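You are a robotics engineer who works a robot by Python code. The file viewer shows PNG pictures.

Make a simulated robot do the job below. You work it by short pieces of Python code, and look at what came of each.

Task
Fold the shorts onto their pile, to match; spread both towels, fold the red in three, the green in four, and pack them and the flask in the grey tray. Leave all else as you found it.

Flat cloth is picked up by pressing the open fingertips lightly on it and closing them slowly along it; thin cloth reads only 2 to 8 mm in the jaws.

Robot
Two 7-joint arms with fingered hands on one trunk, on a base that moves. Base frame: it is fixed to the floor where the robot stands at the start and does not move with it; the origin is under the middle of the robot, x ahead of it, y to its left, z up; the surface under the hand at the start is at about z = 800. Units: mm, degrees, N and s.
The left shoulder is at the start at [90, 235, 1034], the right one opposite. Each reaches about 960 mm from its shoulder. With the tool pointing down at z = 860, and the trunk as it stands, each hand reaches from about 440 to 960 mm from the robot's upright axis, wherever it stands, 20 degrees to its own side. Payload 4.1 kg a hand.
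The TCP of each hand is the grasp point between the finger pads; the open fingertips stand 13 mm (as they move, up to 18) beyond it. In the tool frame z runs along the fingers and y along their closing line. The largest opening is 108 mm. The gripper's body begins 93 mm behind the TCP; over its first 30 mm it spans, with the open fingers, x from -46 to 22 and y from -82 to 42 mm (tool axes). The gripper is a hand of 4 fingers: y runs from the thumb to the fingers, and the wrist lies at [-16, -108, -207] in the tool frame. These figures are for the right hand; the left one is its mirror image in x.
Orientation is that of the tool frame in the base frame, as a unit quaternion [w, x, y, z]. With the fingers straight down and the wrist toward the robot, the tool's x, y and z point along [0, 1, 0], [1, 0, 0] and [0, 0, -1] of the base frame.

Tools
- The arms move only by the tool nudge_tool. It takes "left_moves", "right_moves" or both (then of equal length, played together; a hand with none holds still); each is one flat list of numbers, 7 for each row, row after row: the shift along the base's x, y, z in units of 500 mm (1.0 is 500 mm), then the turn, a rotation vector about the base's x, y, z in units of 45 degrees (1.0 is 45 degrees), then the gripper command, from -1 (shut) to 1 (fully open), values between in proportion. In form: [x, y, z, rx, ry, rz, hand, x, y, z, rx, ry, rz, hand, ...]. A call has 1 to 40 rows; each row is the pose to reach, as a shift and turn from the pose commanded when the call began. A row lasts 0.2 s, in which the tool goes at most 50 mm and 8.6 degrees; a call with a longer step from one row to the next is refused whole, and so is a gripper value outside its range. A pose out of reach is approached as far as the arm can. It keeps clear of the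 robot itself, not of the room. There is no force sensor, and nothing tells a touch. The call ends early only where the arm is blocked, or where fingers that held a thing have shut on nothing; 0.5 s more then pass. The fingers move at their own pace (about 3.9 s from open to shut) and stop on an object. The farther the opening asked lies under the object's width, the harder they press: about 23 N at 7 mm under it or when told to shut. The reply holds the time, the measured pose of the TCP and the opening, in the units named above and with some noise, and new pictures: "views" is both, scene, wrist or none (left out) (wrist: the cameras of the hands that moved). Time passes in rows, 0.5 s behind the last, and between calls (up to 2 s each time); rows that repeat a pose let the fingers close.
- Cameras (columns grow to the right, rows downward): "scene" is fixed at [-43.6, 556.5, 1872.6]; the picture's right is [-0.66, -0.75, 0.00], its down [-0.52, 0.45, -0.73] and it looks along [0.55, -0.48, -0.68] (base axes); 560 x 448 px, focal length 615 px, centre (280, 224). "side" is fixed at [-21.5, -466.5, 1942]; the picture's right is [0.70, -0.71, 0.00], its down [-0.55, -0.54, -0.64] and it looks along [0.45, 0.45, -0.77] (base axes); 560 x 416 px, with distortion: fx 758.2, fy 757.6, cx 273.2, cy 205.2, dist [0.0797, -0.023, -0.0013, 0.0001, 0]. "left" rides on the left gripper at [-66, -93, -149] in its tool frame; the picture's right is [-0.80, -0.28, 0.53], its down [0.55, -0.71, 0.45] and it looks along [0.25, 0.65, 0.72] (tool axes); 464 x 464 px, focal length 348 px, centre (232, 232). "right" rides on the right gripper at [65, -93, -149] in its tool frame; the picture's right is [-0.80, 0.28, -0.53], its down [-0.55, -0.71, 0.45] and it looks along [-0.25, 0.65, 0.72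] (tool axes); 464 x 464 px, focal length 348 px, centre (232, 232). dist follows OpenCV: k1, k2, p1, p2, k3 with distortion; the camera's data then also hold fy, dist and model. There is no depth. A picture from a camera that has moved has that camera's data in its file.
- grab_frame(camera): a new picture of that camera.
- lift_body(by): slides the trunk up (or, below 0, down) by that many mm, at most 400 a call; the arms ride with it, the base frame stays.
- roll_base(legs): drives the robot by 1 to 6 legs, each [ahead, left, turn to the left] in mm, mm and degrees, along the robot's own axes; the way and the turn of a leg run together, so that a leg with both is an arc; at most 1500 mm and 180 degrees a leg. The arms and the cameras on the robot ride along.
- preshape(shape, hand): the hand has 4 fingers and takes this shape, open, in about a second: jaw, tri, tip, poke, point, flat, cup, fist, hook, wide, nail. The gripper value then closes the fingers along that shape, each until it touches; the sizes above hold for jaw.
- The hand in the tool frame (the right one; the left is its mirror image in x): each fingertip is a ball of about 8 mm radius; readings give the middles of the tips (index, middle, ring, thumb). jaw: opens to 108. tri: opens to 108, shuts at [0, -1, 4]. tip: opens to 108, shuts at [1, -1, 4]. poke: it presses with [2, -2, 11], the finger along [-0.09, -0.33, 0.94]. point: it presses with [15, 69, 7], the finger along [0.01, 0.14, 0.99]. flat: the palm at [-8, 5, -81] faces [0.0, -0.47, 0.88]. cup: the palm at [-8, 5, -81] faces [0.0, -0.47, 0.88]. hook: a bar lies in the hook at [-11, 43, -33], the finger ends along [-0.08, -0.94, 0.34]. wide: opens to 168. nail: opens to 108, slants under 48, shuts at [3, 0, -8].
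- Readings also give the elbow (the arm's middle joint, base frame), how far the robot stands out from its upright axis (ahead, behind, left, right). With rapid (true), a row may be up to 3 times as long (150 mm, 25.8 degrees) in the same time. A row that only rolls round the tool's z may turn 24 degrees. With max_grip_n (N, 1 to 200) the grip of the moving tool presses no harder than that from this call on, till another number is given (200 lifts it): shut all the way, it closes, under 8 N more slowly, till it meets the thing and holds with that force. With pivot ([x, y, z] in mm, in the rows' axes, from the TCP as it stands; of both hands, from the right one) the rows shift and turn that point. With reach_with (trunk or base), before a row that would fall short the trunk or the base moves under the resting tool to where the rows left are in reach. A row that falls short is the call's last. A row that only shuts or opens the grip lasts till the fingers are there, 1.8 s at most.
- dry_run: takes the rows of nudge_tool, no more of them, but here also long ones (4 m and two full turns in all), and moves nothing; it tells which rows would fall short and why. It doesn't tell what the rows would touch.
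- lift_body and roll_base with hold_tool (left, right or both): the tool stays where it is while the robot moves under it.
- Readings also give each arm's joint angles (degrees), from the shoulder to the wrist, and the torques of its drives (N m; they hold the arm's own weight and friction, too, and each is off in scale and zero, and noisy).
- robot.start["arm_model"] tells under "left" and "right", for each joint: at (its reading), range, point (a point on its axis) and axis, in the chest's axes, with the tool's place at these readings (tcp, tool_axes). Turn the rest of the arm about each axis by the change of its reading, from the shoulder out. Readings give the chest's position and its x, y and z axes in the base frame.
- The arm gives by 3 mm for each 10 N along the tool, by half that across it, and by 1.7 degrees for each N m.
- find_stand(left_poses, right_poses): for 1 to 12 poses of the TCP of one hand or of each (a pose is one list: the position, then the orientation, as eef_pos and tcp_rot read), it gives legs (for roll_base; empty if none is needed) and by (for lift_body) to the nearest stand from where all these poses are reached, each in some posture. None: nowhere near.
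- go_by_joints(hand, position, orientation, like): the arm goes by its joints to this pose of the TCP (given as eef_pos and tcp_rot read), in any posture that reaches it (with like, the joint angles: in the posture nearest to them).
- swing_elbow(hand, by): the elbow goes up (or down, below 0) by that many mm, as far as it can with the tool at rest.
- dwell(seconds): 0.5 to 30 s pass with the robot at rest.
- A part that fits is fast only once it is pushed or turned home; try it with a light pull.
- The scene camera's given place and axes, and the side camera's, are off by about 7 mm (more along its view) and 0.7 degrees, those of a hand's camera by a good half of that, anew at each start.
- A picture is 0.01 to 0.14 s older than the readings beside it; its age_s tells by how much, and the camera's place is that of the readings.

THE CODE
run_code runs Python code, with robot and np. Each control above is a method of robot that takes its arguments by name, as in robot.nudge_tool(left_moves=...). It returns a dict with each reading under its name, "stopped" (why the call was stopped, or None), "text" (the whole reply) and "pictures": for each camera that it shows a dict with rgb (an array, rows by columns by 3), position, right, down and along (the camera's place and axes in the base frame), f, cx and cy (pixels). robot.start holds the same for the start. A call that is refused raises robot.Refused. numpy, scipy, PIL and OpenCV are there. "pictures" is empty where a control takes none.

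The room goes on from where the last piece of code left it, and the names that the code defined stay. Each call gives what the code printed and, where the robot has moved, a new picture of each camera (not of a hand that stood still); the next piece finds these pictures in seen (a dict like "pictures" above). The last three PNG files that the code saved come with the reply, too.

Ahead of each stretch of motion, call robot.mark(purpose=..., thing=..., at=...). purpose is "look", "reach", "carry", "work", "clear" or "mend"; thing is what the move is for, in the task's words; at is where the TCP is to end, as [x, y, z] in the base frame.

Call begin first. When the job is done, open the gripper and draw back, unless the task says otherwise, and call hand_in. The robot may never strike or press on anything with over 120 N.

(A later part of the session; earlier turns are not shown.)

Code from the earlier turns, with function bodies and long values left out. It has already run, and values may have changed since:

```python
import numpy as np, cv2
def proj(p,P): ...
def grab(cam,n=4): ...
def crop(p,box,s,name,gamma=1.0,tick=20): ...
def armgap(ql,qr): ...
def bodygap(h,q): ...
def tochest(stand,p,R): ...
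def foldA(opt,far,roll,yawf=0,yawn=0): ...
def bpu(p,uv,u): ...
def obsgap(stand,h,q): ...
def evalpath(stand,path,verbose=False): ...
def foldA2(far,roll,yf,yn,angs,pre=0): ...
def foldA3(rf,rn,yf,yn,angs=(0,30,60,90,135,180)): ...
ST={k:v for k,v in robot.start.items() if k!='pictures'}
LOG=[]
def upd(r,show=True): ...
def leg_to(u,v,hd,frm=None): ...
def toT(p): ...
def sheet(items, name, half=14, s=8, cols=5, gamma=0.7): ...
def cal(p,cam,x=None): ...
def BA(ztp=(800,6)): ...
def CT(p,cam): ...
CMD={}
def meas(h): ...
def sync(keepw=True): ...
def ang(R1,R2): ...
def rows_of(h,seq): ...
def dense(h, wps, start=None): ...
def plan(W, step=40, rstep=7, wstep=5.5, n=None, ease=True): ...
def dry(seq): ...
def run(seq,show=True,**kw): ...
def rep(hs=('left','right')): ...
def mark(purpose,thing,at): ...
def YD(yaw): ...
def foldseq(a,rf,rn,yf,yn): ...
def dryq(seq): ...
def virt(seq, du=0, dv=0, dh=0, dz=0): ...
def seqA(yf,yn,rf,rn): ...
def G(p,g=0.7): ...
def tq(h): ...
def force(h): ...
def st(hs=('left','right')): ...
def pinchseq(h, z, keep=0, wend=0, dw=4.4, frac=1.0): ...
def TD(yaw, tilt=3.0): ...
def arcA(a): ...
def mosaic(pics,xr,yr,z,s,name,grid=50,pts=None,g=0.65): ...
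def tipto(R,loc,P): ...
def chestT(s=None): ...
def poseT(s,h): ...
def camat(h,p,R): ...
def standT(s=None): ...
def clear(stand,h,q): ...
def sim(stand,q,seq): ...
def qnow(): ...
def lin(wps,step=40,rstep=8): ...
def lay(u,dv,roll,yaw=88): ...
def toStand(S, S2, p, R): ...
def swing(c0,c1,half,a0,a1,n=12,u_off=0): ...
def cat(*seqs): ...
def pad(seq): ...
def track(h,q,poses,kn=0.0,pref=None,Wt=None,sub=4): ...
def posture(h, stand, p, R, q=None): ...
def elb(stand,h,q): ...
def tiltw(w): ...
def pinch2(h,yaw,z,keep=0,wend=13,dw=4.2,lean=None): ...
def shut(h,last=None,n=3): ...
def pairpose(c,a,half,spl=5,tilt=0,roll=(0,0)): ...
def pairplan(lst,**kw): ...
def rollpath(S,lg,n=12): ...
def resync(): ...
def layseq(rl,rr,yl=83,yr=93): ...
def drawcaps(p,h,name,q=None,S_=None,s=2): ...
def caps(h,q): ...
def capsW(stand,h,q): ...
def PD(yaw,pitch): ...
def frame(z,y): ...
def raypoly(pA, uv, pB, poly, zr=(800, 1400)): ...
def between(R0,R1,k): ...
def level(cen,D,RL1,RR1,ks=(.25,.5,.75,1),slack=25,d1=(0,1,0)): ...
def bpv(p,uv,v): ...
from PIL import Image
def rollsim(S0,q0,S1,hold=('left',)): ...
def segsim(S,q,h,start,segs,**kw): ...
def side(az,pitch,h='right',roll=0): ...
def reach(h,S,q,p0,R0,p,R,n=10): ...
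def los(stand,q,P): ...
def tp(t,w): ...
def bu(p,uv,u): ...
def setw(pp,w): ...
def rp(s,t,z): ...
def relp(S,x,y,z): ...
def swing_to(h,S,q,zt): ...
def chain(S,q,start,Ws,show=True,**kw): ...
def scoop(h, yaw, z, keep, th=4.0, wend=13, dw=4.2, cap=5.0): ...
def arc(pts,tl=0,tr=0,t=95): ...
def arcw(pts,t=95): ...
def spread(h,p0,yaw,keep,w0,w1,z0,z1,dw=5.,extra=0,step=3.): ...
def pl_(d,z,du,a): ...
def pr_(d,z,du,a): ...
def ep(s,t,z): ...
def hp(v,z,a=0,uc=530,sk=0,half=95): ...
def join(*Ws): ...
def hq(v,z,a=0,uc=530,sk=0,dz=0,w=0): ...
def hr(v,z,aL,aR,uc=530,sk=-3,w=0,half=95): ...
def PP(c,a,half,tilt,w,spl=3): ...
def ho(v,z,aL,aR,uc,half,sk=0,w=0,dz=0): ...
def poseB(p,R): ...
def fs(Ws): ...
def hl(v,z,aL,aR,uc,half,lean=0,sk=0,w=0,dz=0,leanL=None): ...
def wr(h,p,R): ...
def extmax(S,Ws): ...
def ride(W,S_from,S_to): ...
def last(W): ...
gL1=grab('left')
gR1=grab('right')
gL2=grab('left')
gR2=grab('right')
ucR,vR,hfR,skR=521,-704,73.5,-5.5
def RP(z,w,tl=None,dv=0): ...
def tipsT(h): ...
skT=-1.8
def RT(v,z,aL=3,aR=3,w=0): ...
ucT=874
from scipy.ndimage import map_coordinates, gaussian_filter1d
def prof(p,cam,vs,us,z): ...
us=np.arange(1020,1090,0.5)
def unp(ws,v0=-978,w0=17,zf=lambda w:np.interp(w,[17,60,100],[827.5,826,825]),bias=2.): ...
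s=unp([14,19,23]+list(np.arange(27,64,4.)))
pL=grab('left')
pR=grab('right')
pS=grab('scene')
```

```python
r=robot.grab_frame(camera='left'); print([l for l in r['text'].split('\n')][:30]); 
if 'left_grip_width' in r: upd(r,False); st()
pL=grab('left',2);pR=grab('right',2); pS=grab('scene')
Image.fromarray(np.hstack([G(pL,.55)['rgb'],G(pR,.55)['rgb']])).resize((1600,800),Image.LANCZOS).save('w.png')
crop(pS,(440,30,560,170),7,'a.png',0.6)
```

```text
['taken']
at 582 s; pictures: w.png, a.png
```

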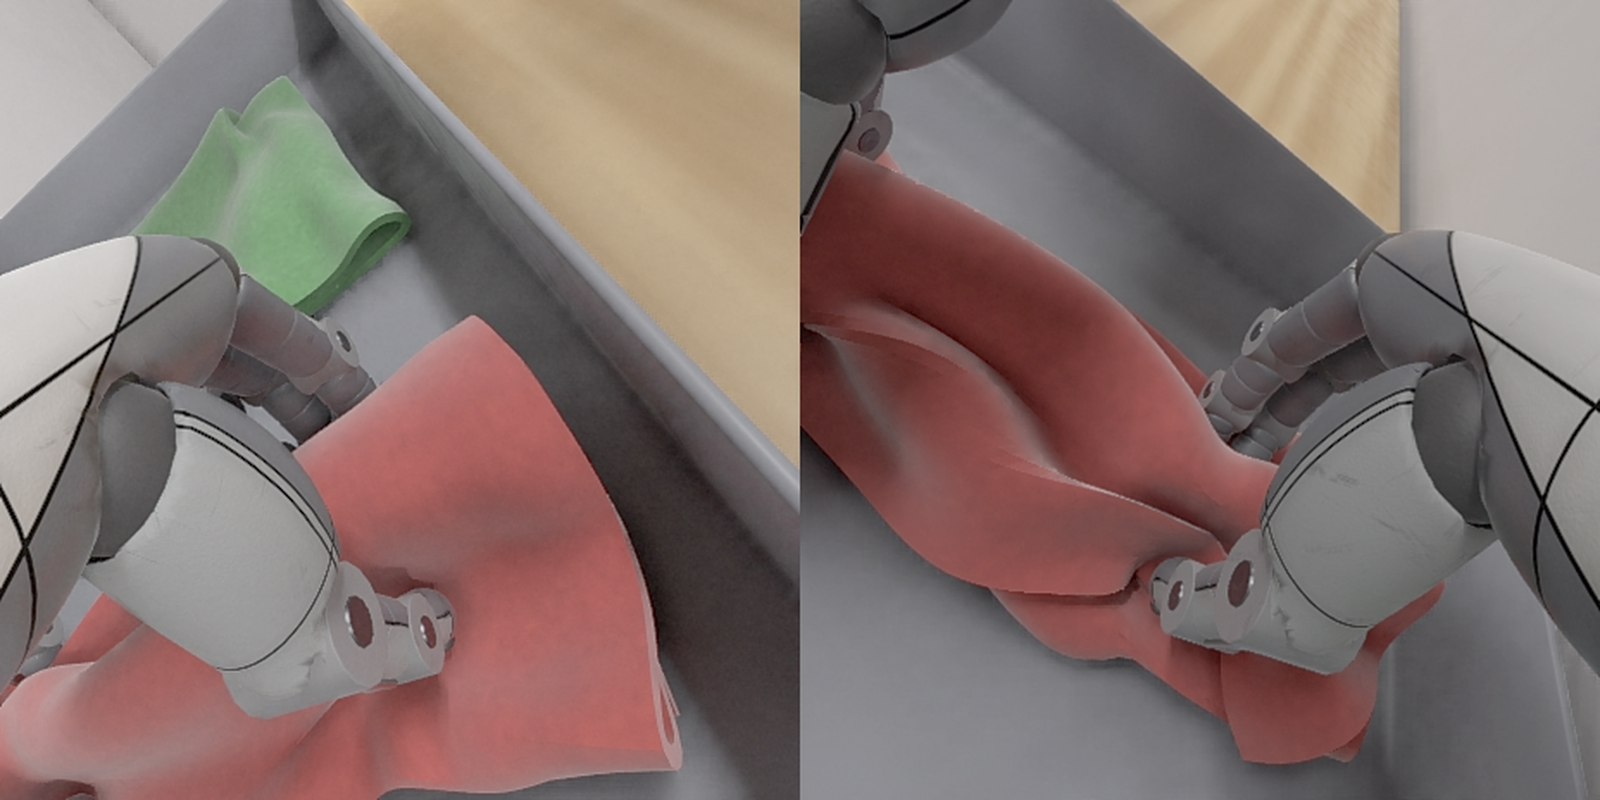

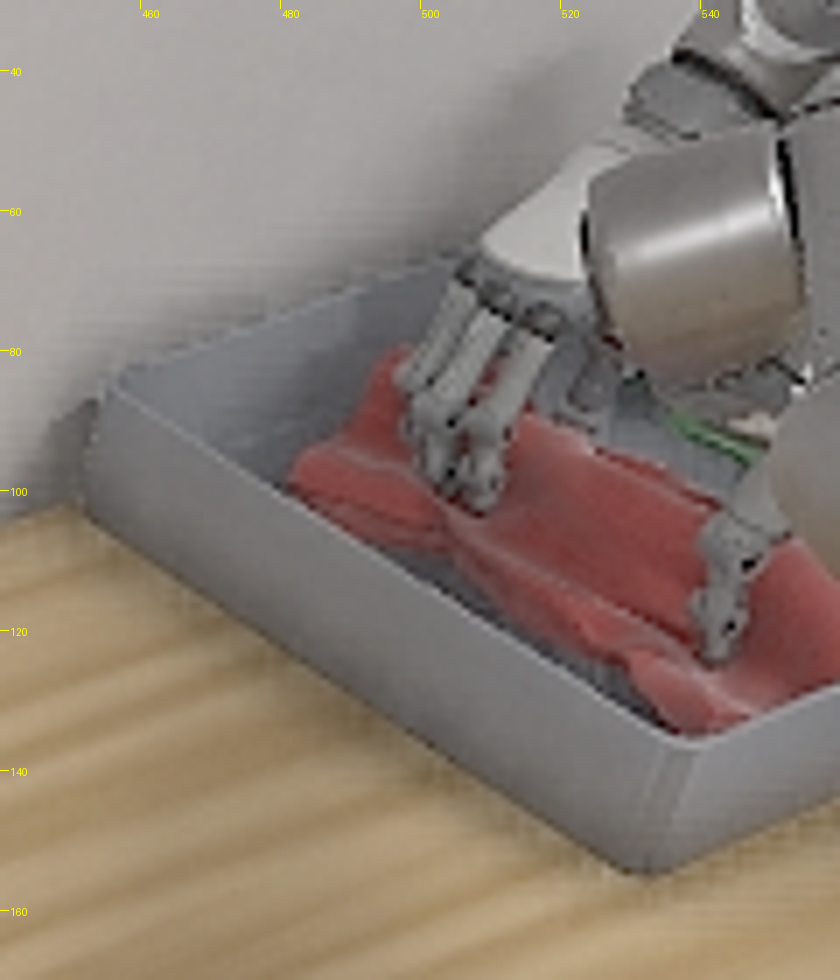

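```python
r=robot.dwell(seconds=0.5); upd(r,False); st()
for h in('left','right'): print(h,ST[h+'_fingertips'],np.round(tipsT(h)))
print([l for l in r['text'].split('\n') if not any(k in l for k in('joint','elbow','chest','eef','tcp'))])
print([l for l in LOG[-2]['text'].split('\n') if not any(k in l for k in('joint','elbow','chest','eef','tcp'))])
```

```text
left cmd z 825.9 err [-0.6 -0.2  0.9] w 37.6 tipz [4.2, 3.7, 0.6, 2.8] F [ 0.1  3.9 33.9]
  right cmd z 825.9 err [0.  1.5 3.8] w 37.2 tipz [3.4, 4.4, 1.3, 3.2] F [-1.2 -7.7 30.8]
left [[-8.4, 25.7, 4.2], [10.5, 26.1, 3.7], [26.9, 21.1, 0.6], [2.3, -25.9, 2.8]] [[  791. -1022.   823.]
 [  810. -1023.   823.]
 [  826. -1019.   826.]
 [  803.  -971.   824.]]
right [[7.8, 27.6, 3.4], [-9.1, 27.8, 4.4], [-27.4, 22.6, 1.3], [-1.7, -23.2, 3.2]] [[  941.  -972.   828.]
 [  957.  -972.   827.]
 [  976.  -978.   830.]
 [  948. -1023.   825.]]
['t: 582.2', 'left_grip_width: 37.6', 'left_shape: jaw', 'left_fingertips: [[-8.4, 25.7, 4.2], [10.5, 26.1, 3.7], [26.9, 21.1, 0.6], [2.3, -25.9, 2.8]]', 'right_grip_width: 37.2', 'right_shape: jaw', 'right_fingertips: [[7.8, 27.6, 3.4], [-9.1, 27.8, 4.4], [-27.4, 22.6, 1.3], [-1.7, -23.2, 3.2]]', 'trunk travel left (down, up): [-687.0, 253.0]', 'robot x, y, heading: [-20.9, -1010.1, 7.6]', 'stands out: [820.0, 290.0, 310.0, 510.0]']
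['t: 580.5', 'left_grip_width: 66.6', 'left_shape: jaw', 'left_fingertips: [[-8.8, 38.8, 3.2], [10.0, 38.9, 3.9], [27.7, 40.1, -0.4], [4.8, -43.7, 2.6]]', 'right_grip_width: 56.7', 'right_shape: jaw', 'right_fingertips: [[8.0, 34.7, 3.7], [-8.9, 38.0, 4.2], [-28.1, 35.2, -0.2], [-2.2, -32.0, 2.7]]', 'trunk travel left (down, up): [-687.0, 253.0]', 'robot x, y, heading: [-20.9, -1010.0, 7.6]', 'stands out: [820.0, 290.0, 310.0, 510.0]']
at 582 s; pictures: scene, side
```

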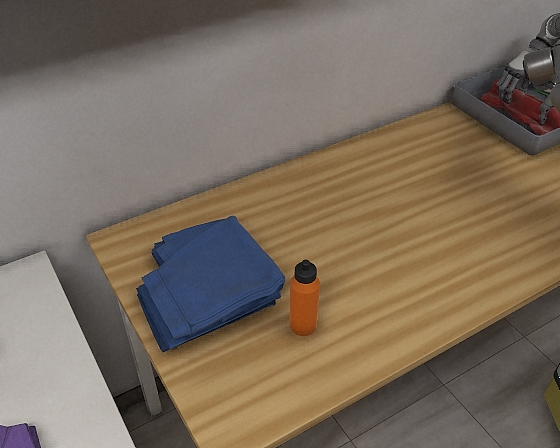

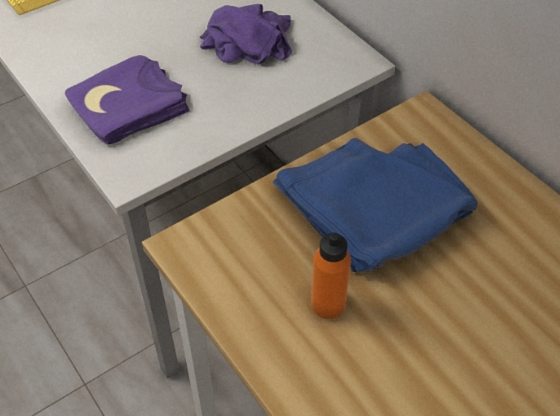

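```python
seq={'left':[],'right':[]}
n=14
for i in range(1,n+1):
    w=min(108,37+71*i/13); t=tiltw(w); b=min(2.,np.degrees(2/(w+14)))
    v=-997.5-27*min(1,i/13)
    for h,z,a in(('left',np.interp(w,[37,60,108],[824.6,824.2,823.5]),t-b),('right',np.interp(w,[37,60,108],[826.3,825.5,824.5]),t+b)):
        seq[h]+=RT(v-0.02*i,z,a,a,108)[h]
run(seq,show=False); st()
pL=grab('left',2);pR=grab('right',2); pS=grab('scene')
Image.fromarray(np.hstack([G(pL,.55)['rgb'],G(pR,.55)['rgb']])).resize((1600,800),Image.LANCZOS).save('w.png')
crop(pS,(440,30,560,170),7,'a.png',0.6)
mosaic([('left',pL),('right',pR)],(680,1100),(-1200,-800),815,1.6,'m.png',pts=[t[:2] for h in('left','right') for t in tipsT(h)])
```

```text
left cmd z 823.5 err [-0.2  0.1  0.5] w 102.5 tipz [4.2, 3.6, 1.4, 2.0] F [-0.7  3.1 34.7]
  right cmd z 824.5 err [0.  1.  3.4] w 101.0 tipz [4.2, 5.7, -0.4, 2.0] F [-3.1 -7.1 32.9]
at 590 s; pictures: scene, right, left, side, w.png, a.png, m.png
```

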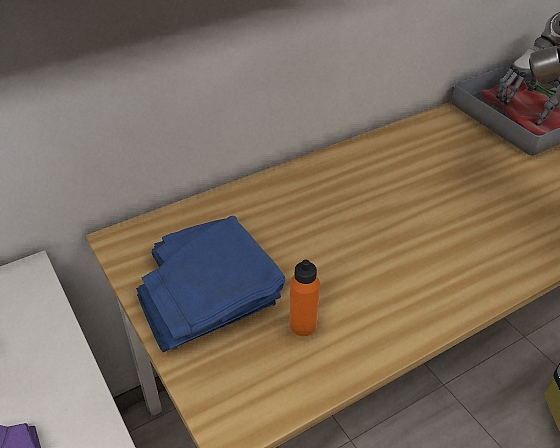

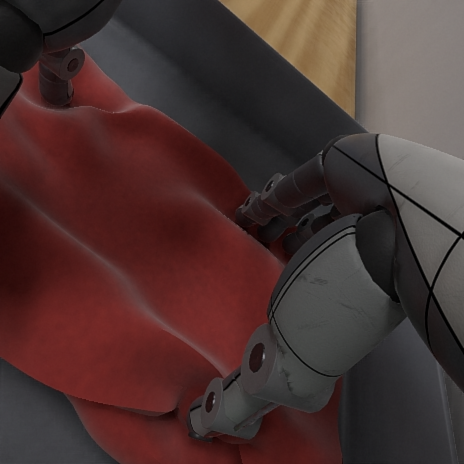

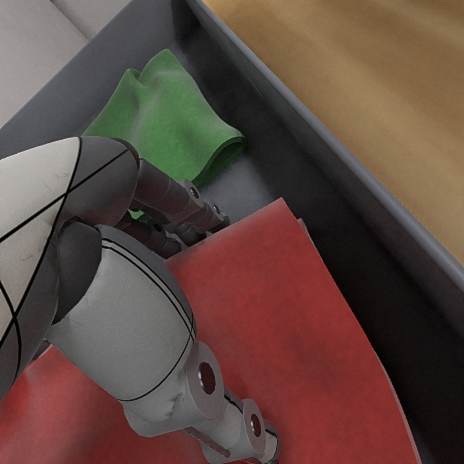

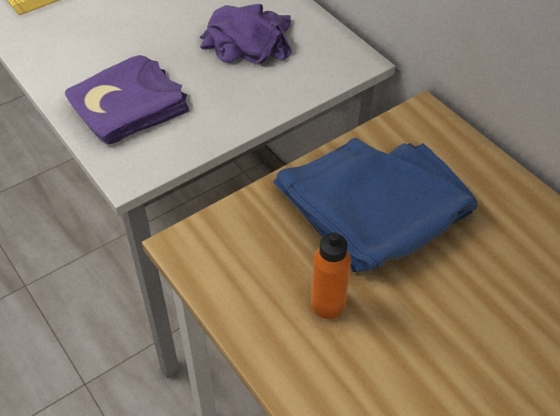

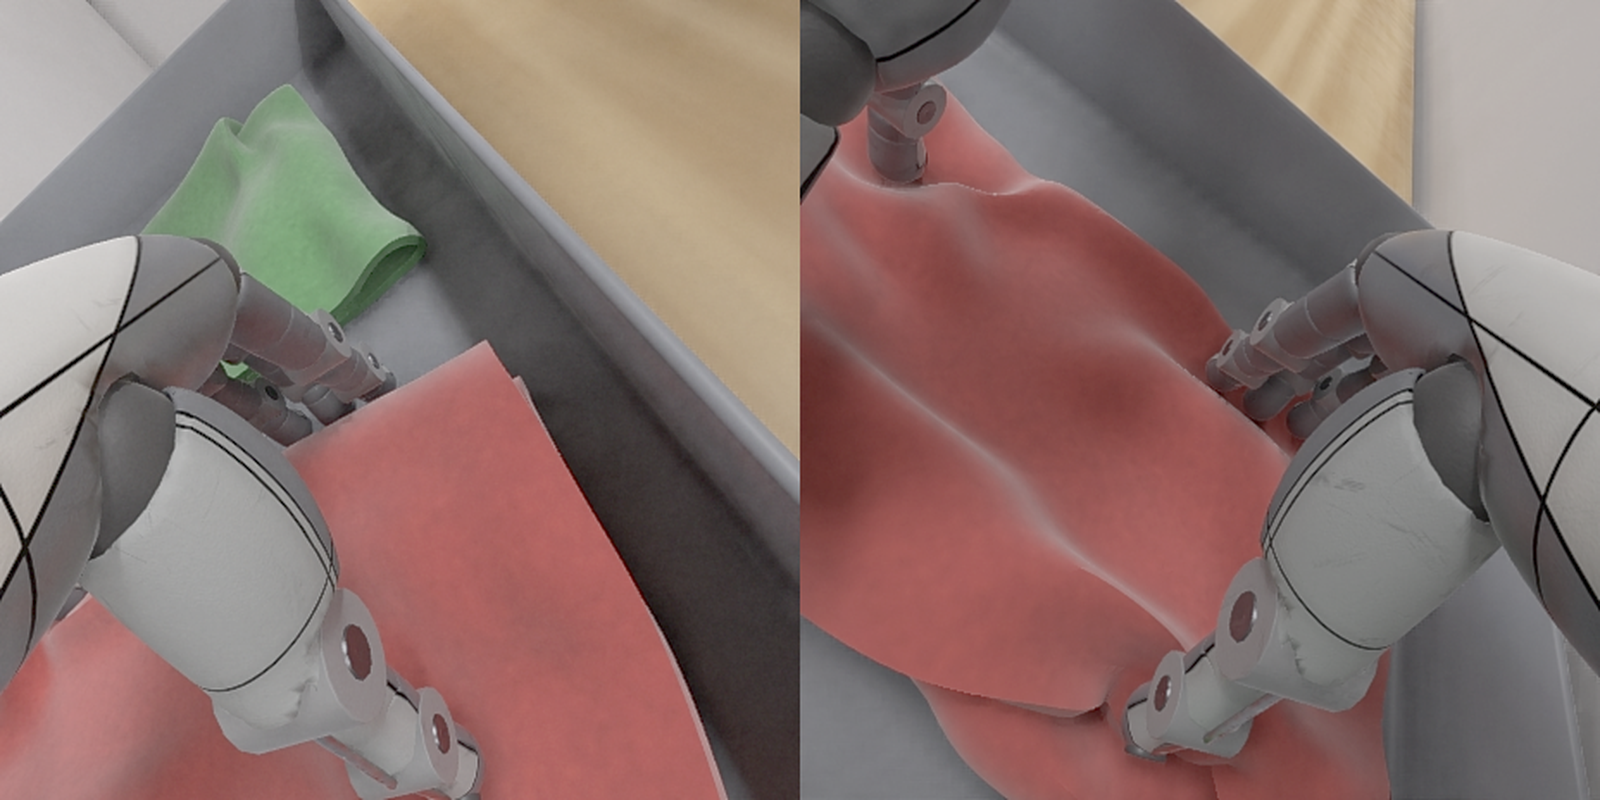

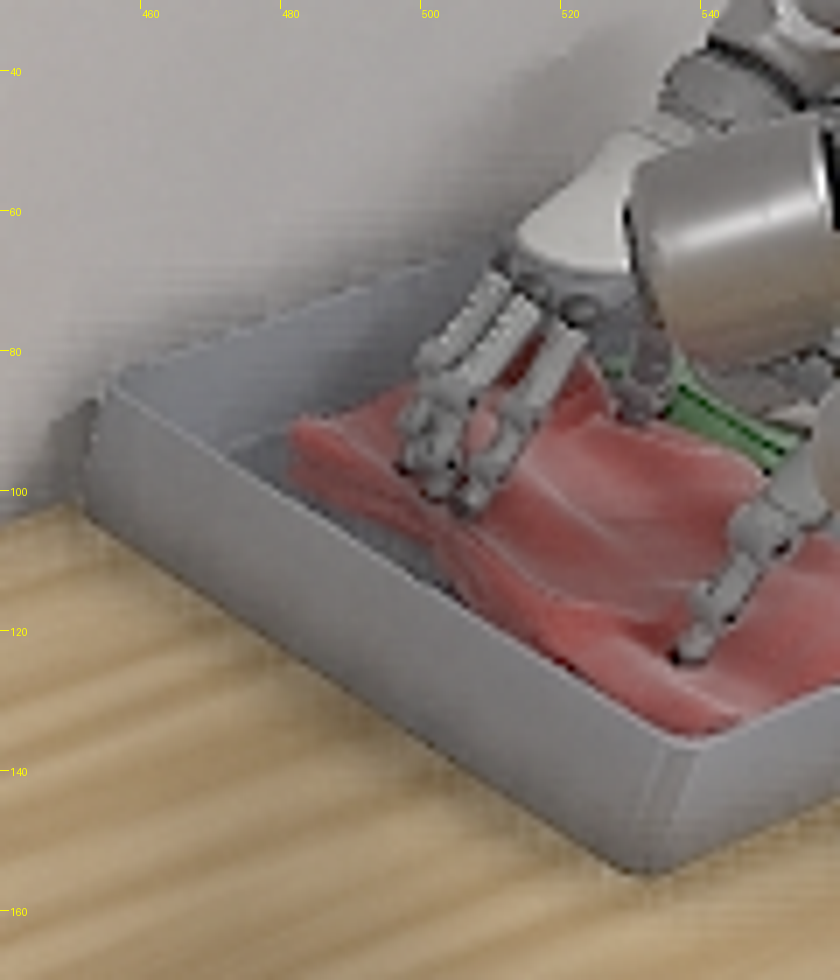

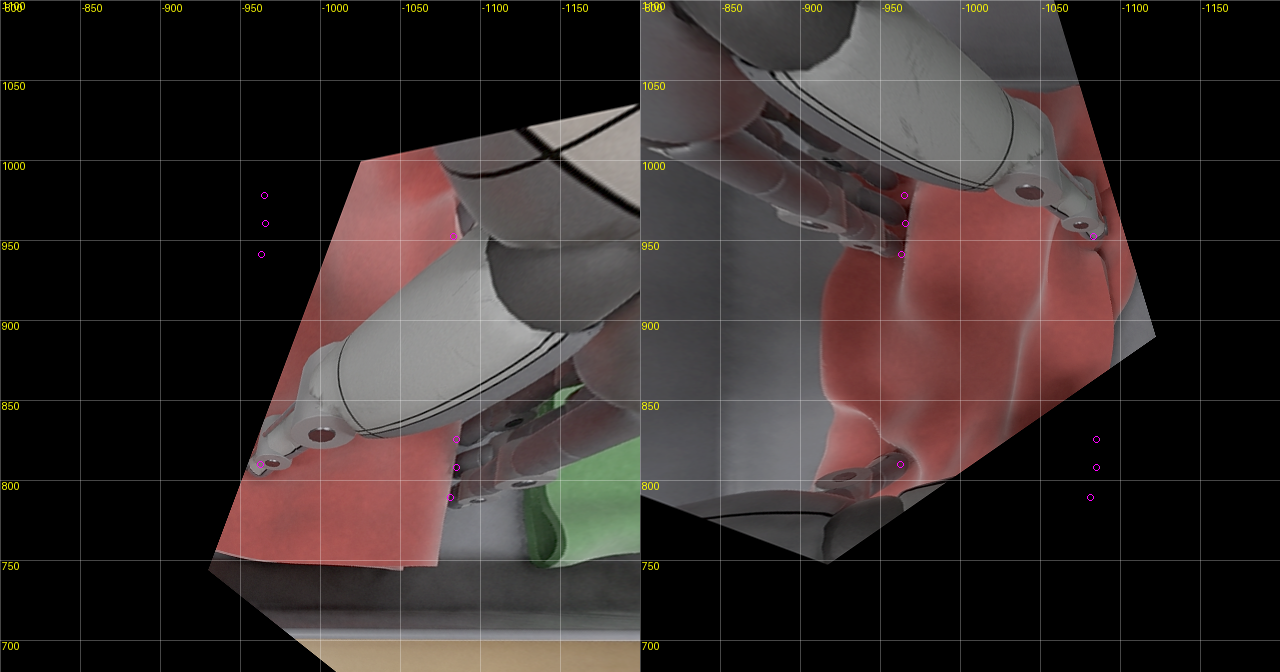

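```python
mark('clear','red towel',[860,-1010,965])
s=plan(join(RT(-1025,850,1,1,108),hl(-1005,965,-3,-3,ucT-12,hfR+4,0,sk=skT,w=108)),step=28); print(dryq(s)); run(s)
pL=grab('left');pR=grab('right'); pS=grab('scene')
Image.fromarray(np.hstack([G(pL,.55)['rgb'],G(pR,.55)['rgb']])).resize((1600,800),Image.LANCZOS).save('w.png')
crop(pS,(440,30,560,170),7,'a.png',0.6)
mosaic([('left',pL),('right',pR),('scene',pS)],(680,1100),(-1180,-830),817,1.6,'m.png')
```

```text
every row is in reach
t 592.8 chest z 1179.7
  left [  783.6 -1003.2   965. ] err [-1.  -0.6  0. ] 0.4deg w 107.9 q [ 87.  15. -67.  75. 105. -66. -37.] elb [ 543.5 -673.3 1180. ]
  right [  939.9 -1007.6   965.2] err [ 0.5 -0.2  0.2] 0.3deg w 107.1 q [ 67.  50. -47.  76.  97. -74. -37.] elb [  670.2 -1307.   1140. ]
at 593 s; pictures: scene, right, left, side, w.png, a.png, m.png
```

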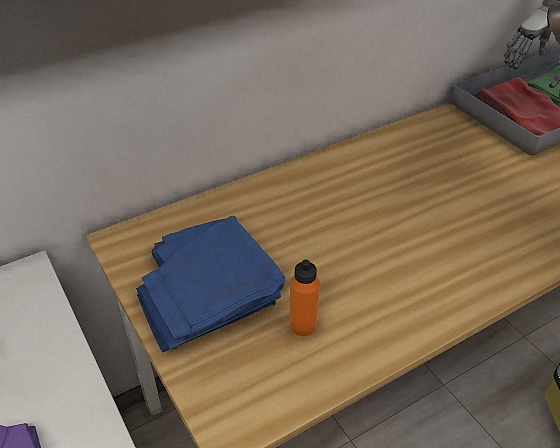

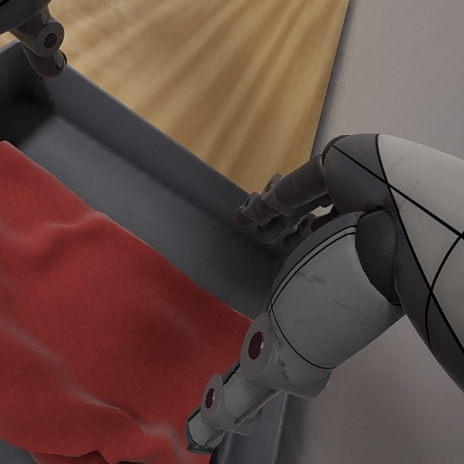

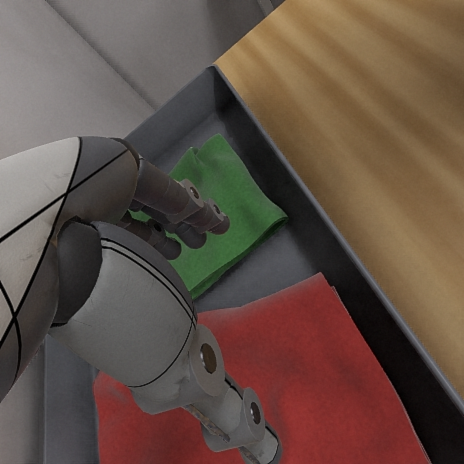

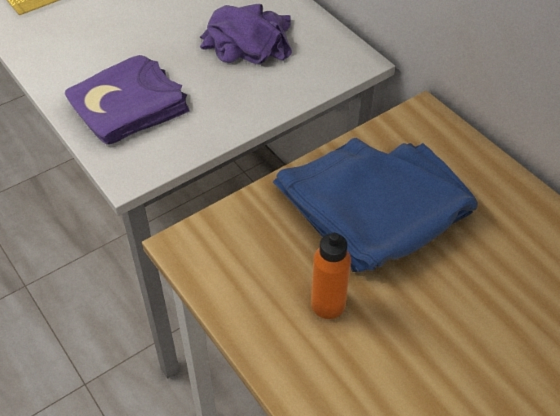

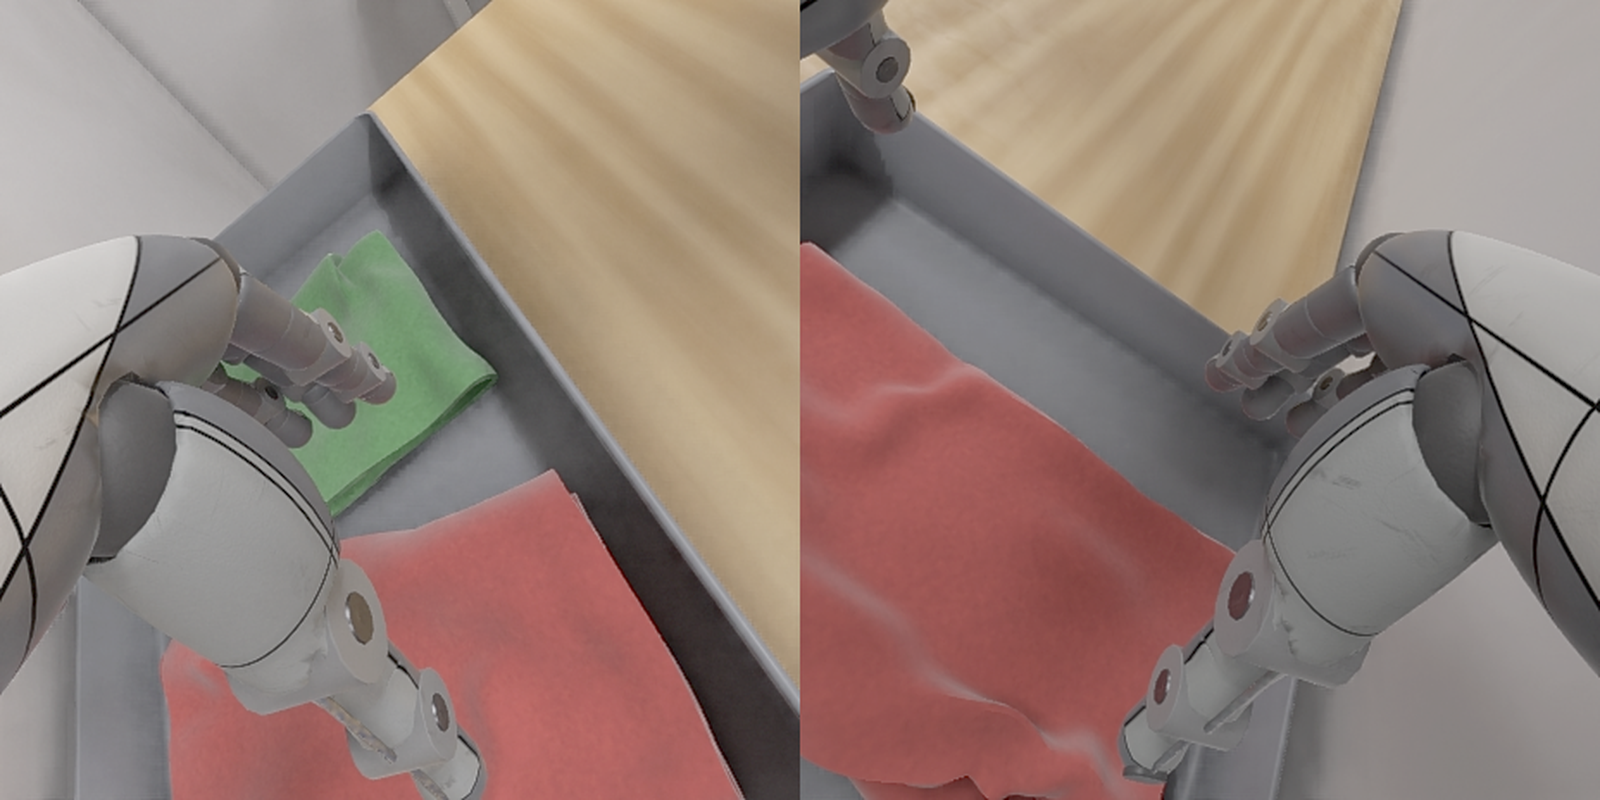

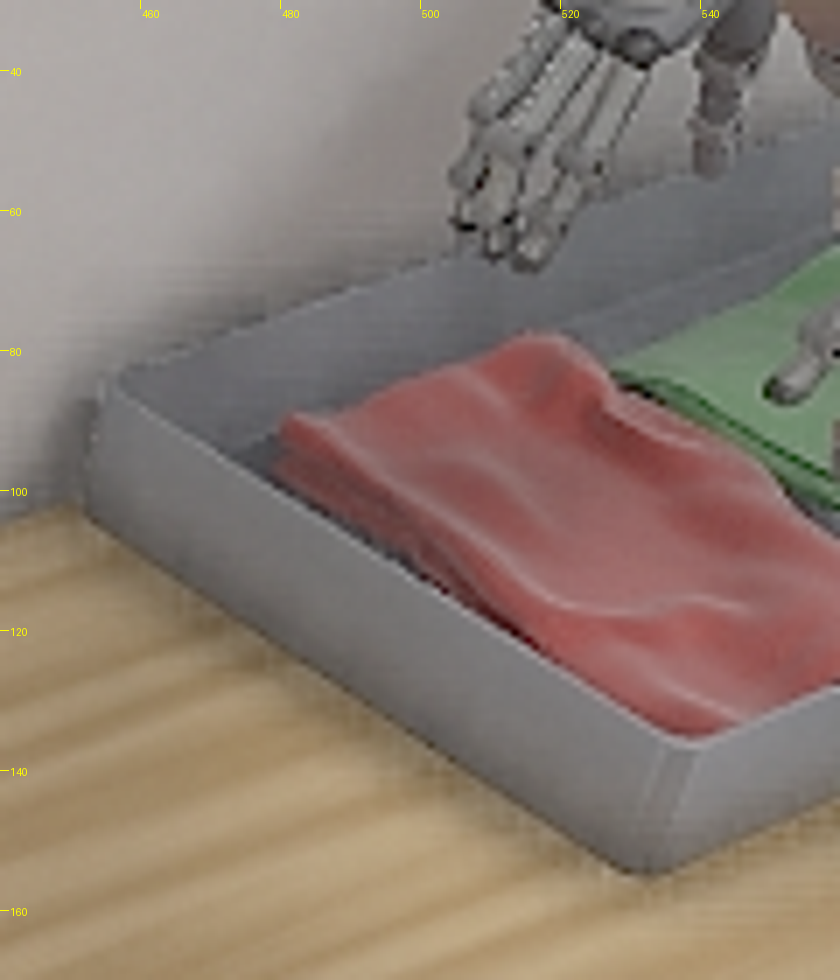

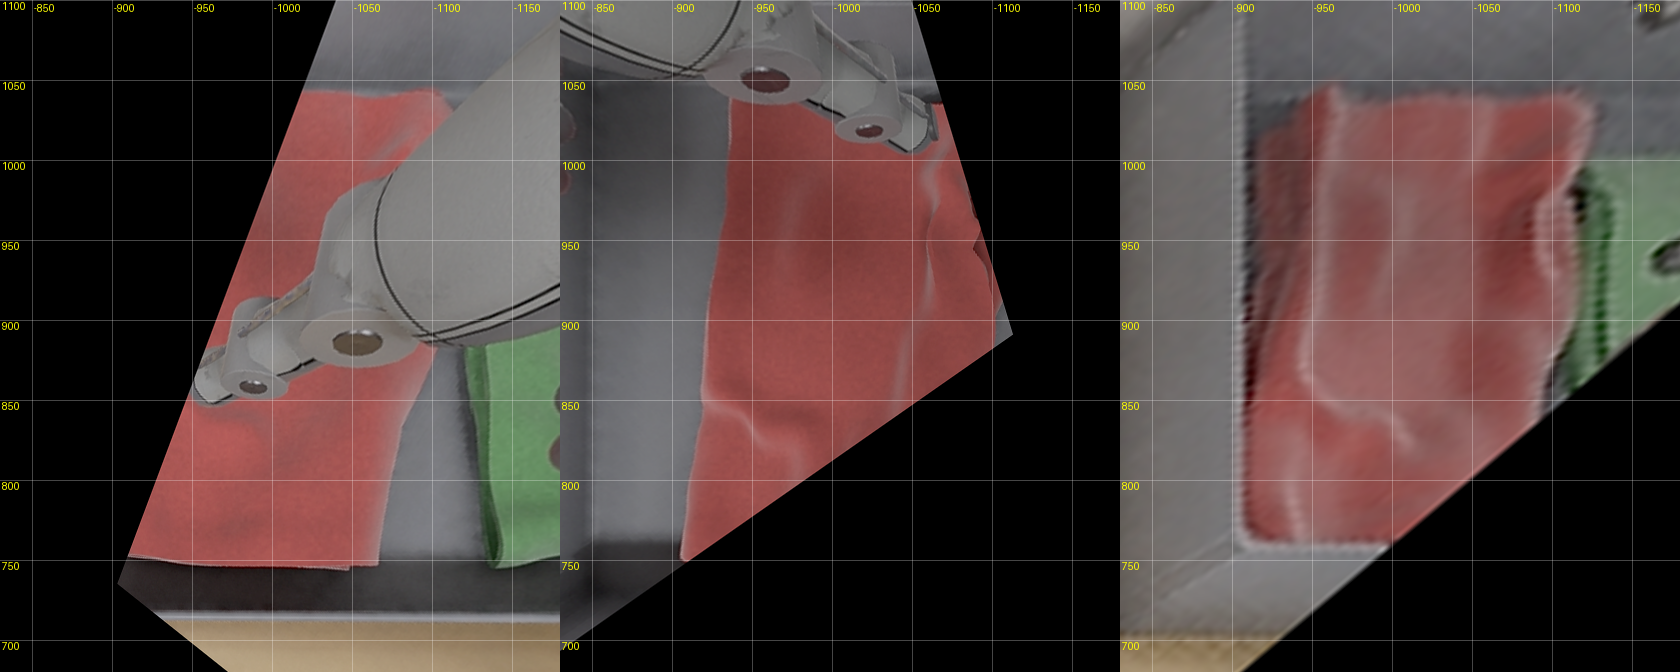

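```python
S=standT(); q0=qnow()
W={'left':[(np.array([800,-905,945.]),TD(-90,5),108)],'right':[(np.array([850,-1120,925.]),TD(90,10),108)]}
chain(S,q0,CMD,[W])
s=plan(W,step=32); d=dryq(s); print(d)
if d.startswith('every'):
    mark('look','red towel',[850,-1120,925]); run(s)
    pL=grab('left');pR=grab('right'); pS=grab('scene')
    Image.fromarray(np.hstack([G(pL,.55)['rgb'],G(pR,.55)['rgb']])).resize((1600,800),Image.LANCZOS).save('w.png')
    crop(pS,(440,30,560,170),7,'a.png',0.6)
    mosaic([('left',pL),('right',pR)],(700,1080),(-1180,-830),815,2.2,'m.png')
```

```text
5 {'err': 0, 'table': 177, 'arms': 66, 'body': 297, 'flask': 607, 'ext': 652} [([78, 23, -62, 74, 109, -67, -49], [520, -604, 1142]), ([42, 68, -34, 97, 111, -64, -47], [580, -1453, 1105])]
every row is in reach
t 594.5 chest z 1179.9
  left [ 799.6 -905.3  944.9] err [-0.4 -0.3 -0.1] 0.3deg w 107.9 q [ 78.  24. -61.  76. 109. -67. -48.] elb [ 515.6 -600.  1142. ]
  right [  849.8 -1119.8   925.1] err [-0.2  0.2  0.1] 0.1deg w 107.1 q [ 42.  69. -34.  98. 111. -63. -47.] elb [  577.4 -1457.   1109. ]
at 594 s; pictures: scene, right, left, side, w.png, a.png, m.png
```

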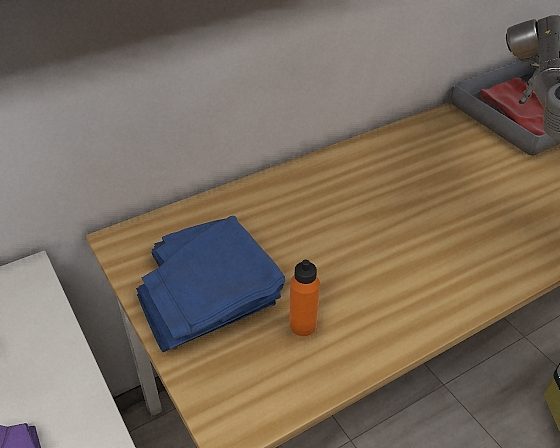

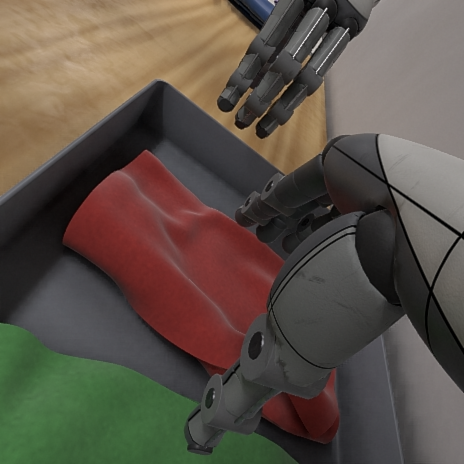

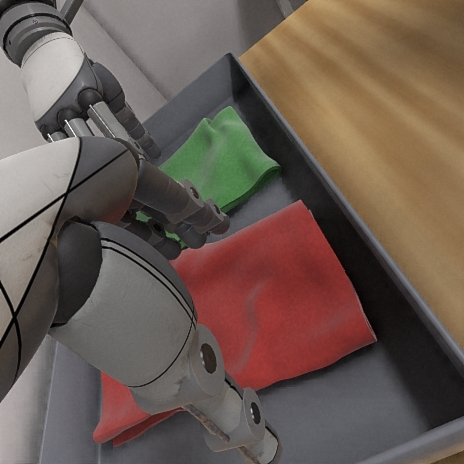

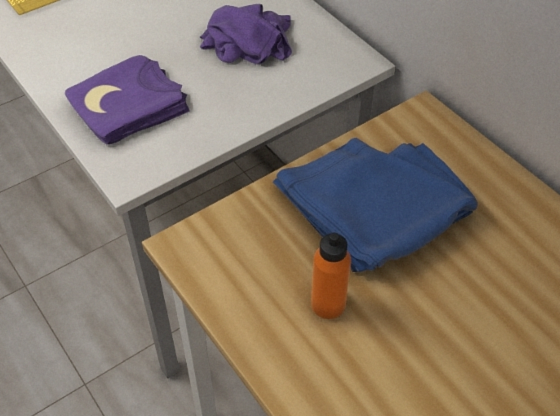

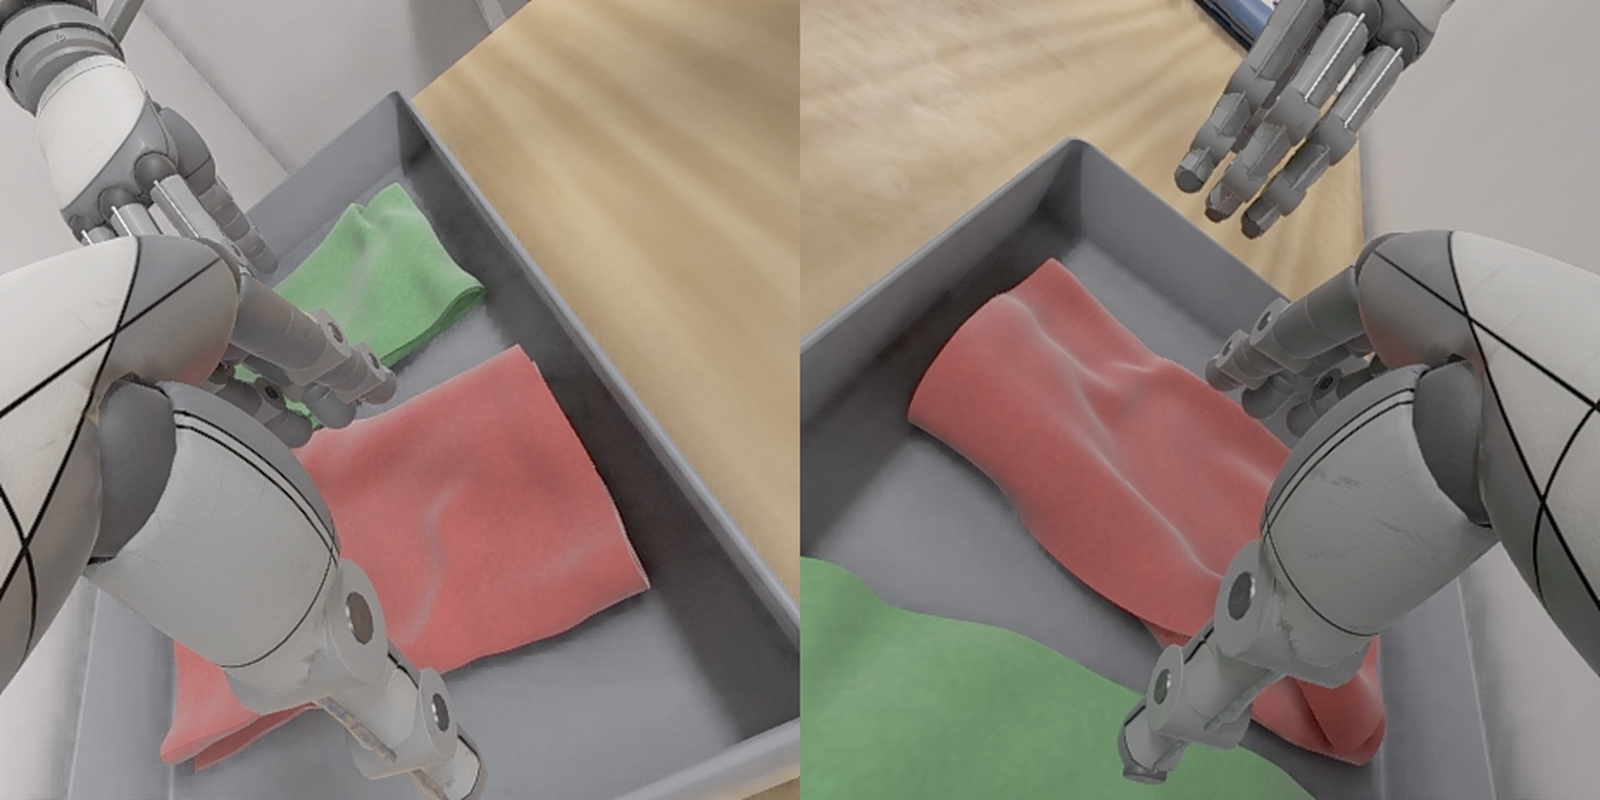

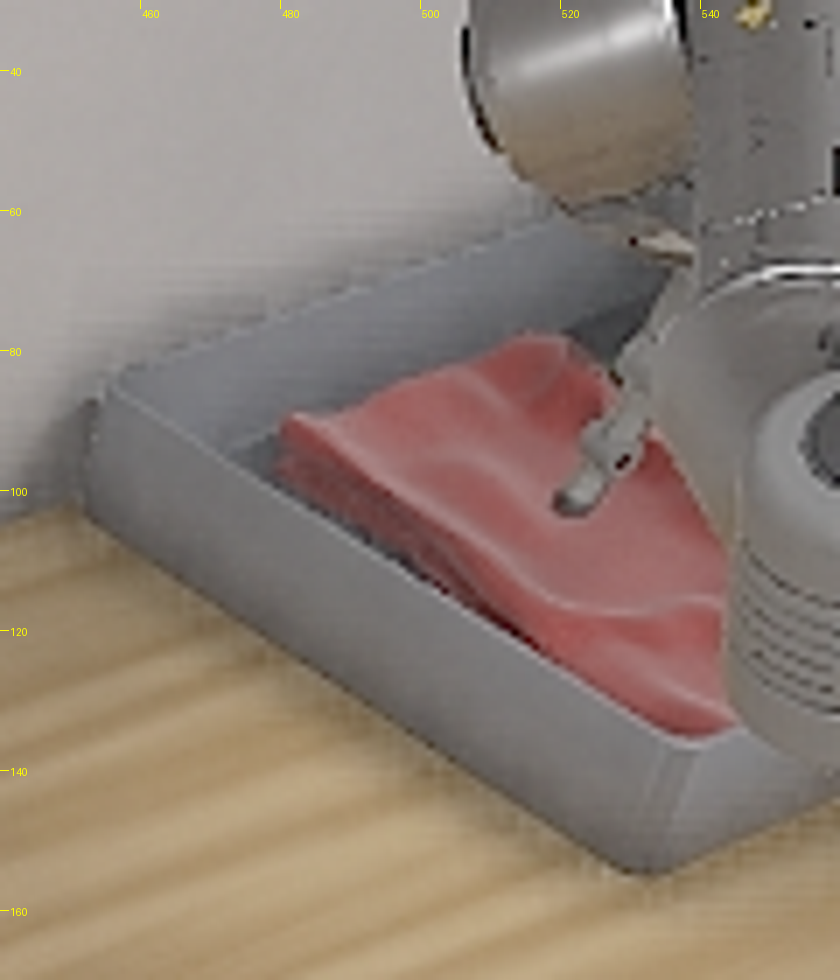

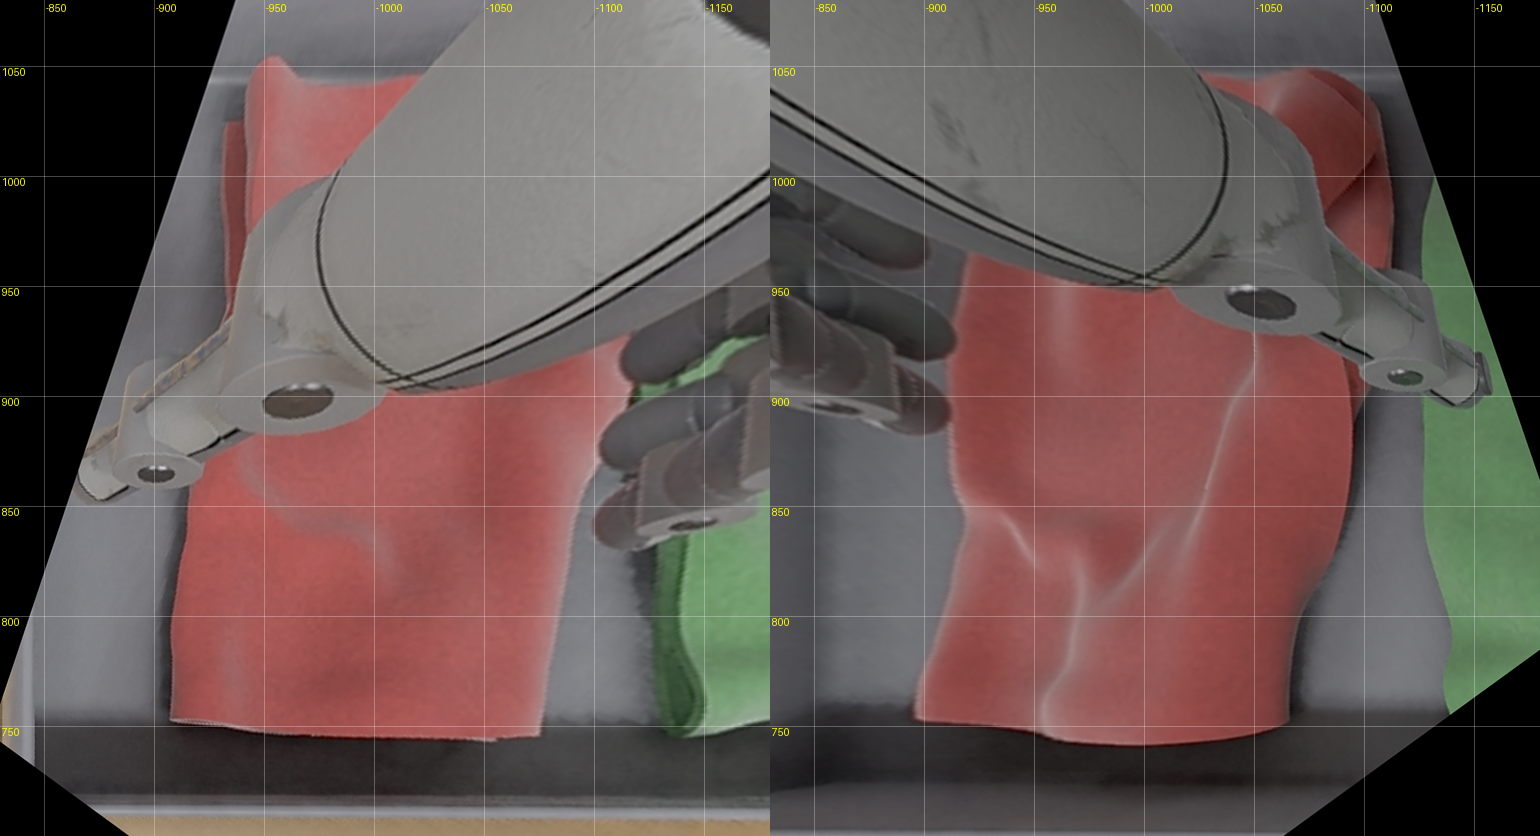

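```python
S=standT(); q0=qnow()
W={'left':[(np.array([800,-950,930.]),TD(-90,3),85),(np.array([796,-1008,890.]),TD(-90,1.8),70)],'right':[(np.array([790,-1150,950.]),TD(88,8),108),(np.array([700,-1150,965.]),TD(75,3),108)]}
chain(S,q0,CMD,[W])
s=plan(W,step=30); d=dryq(s); print(d)
if d.startswith('every'):
    mark('mend','red towel',[796,-1008,890]); run(s)
    pL=grab('left');pR=grab('right',8); pS=grab('scene')
    Image.fromarray(np.hstack([G(pL,.55)['rgb'],G(pR,.55)['rgb']])).resize((1600,800),Image.LANCZOS).save('w.png')
    R_=CT(pR,'right'); c=proj(R_,[746,-1000,820]); print(c,R_['position'])
    x,y=int(c[0]),int(c[1]); crop(pR,(max(0,x-90),max(0,y-90),min(464,x+90),min(464,y+90)),5.5,'a.png',0.5)
```

```text
8 {'err': 0, 'table': 142, 'arms': 101, 'body': 278, 'flask': 609, 'ext': 668} [([78, 10, -66, 68, 101, -62, -44], [539, -686, 1117]), ([27, 94, -32, 136, 96, -42, -9], [479, -1540, 1219])]
every row is in reach
t 596.7 chest z 1180.1
  left [  795.4 -1008.4   889.5] err [-0.6 -0.4 -0.5] 0.2deg w 69.7 q [ 80.  12. -68.  69. 103. -60. -43.] elb [ 537.8 -681.4 1126. ]
  right [  699.3 -1149.9   965. ] err [-0.7  0.1  0. ] 0.2deg w 107.1 q [ 29.  95. -33. 137.  95. -42.  -7.] elb [  477.1 -1540.3  1222. ]
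[201.6 232.9] [  609.9 -1234.1  1110. ]
at 597 s; pictures: scene, right, left, side, w.png, a.png
```

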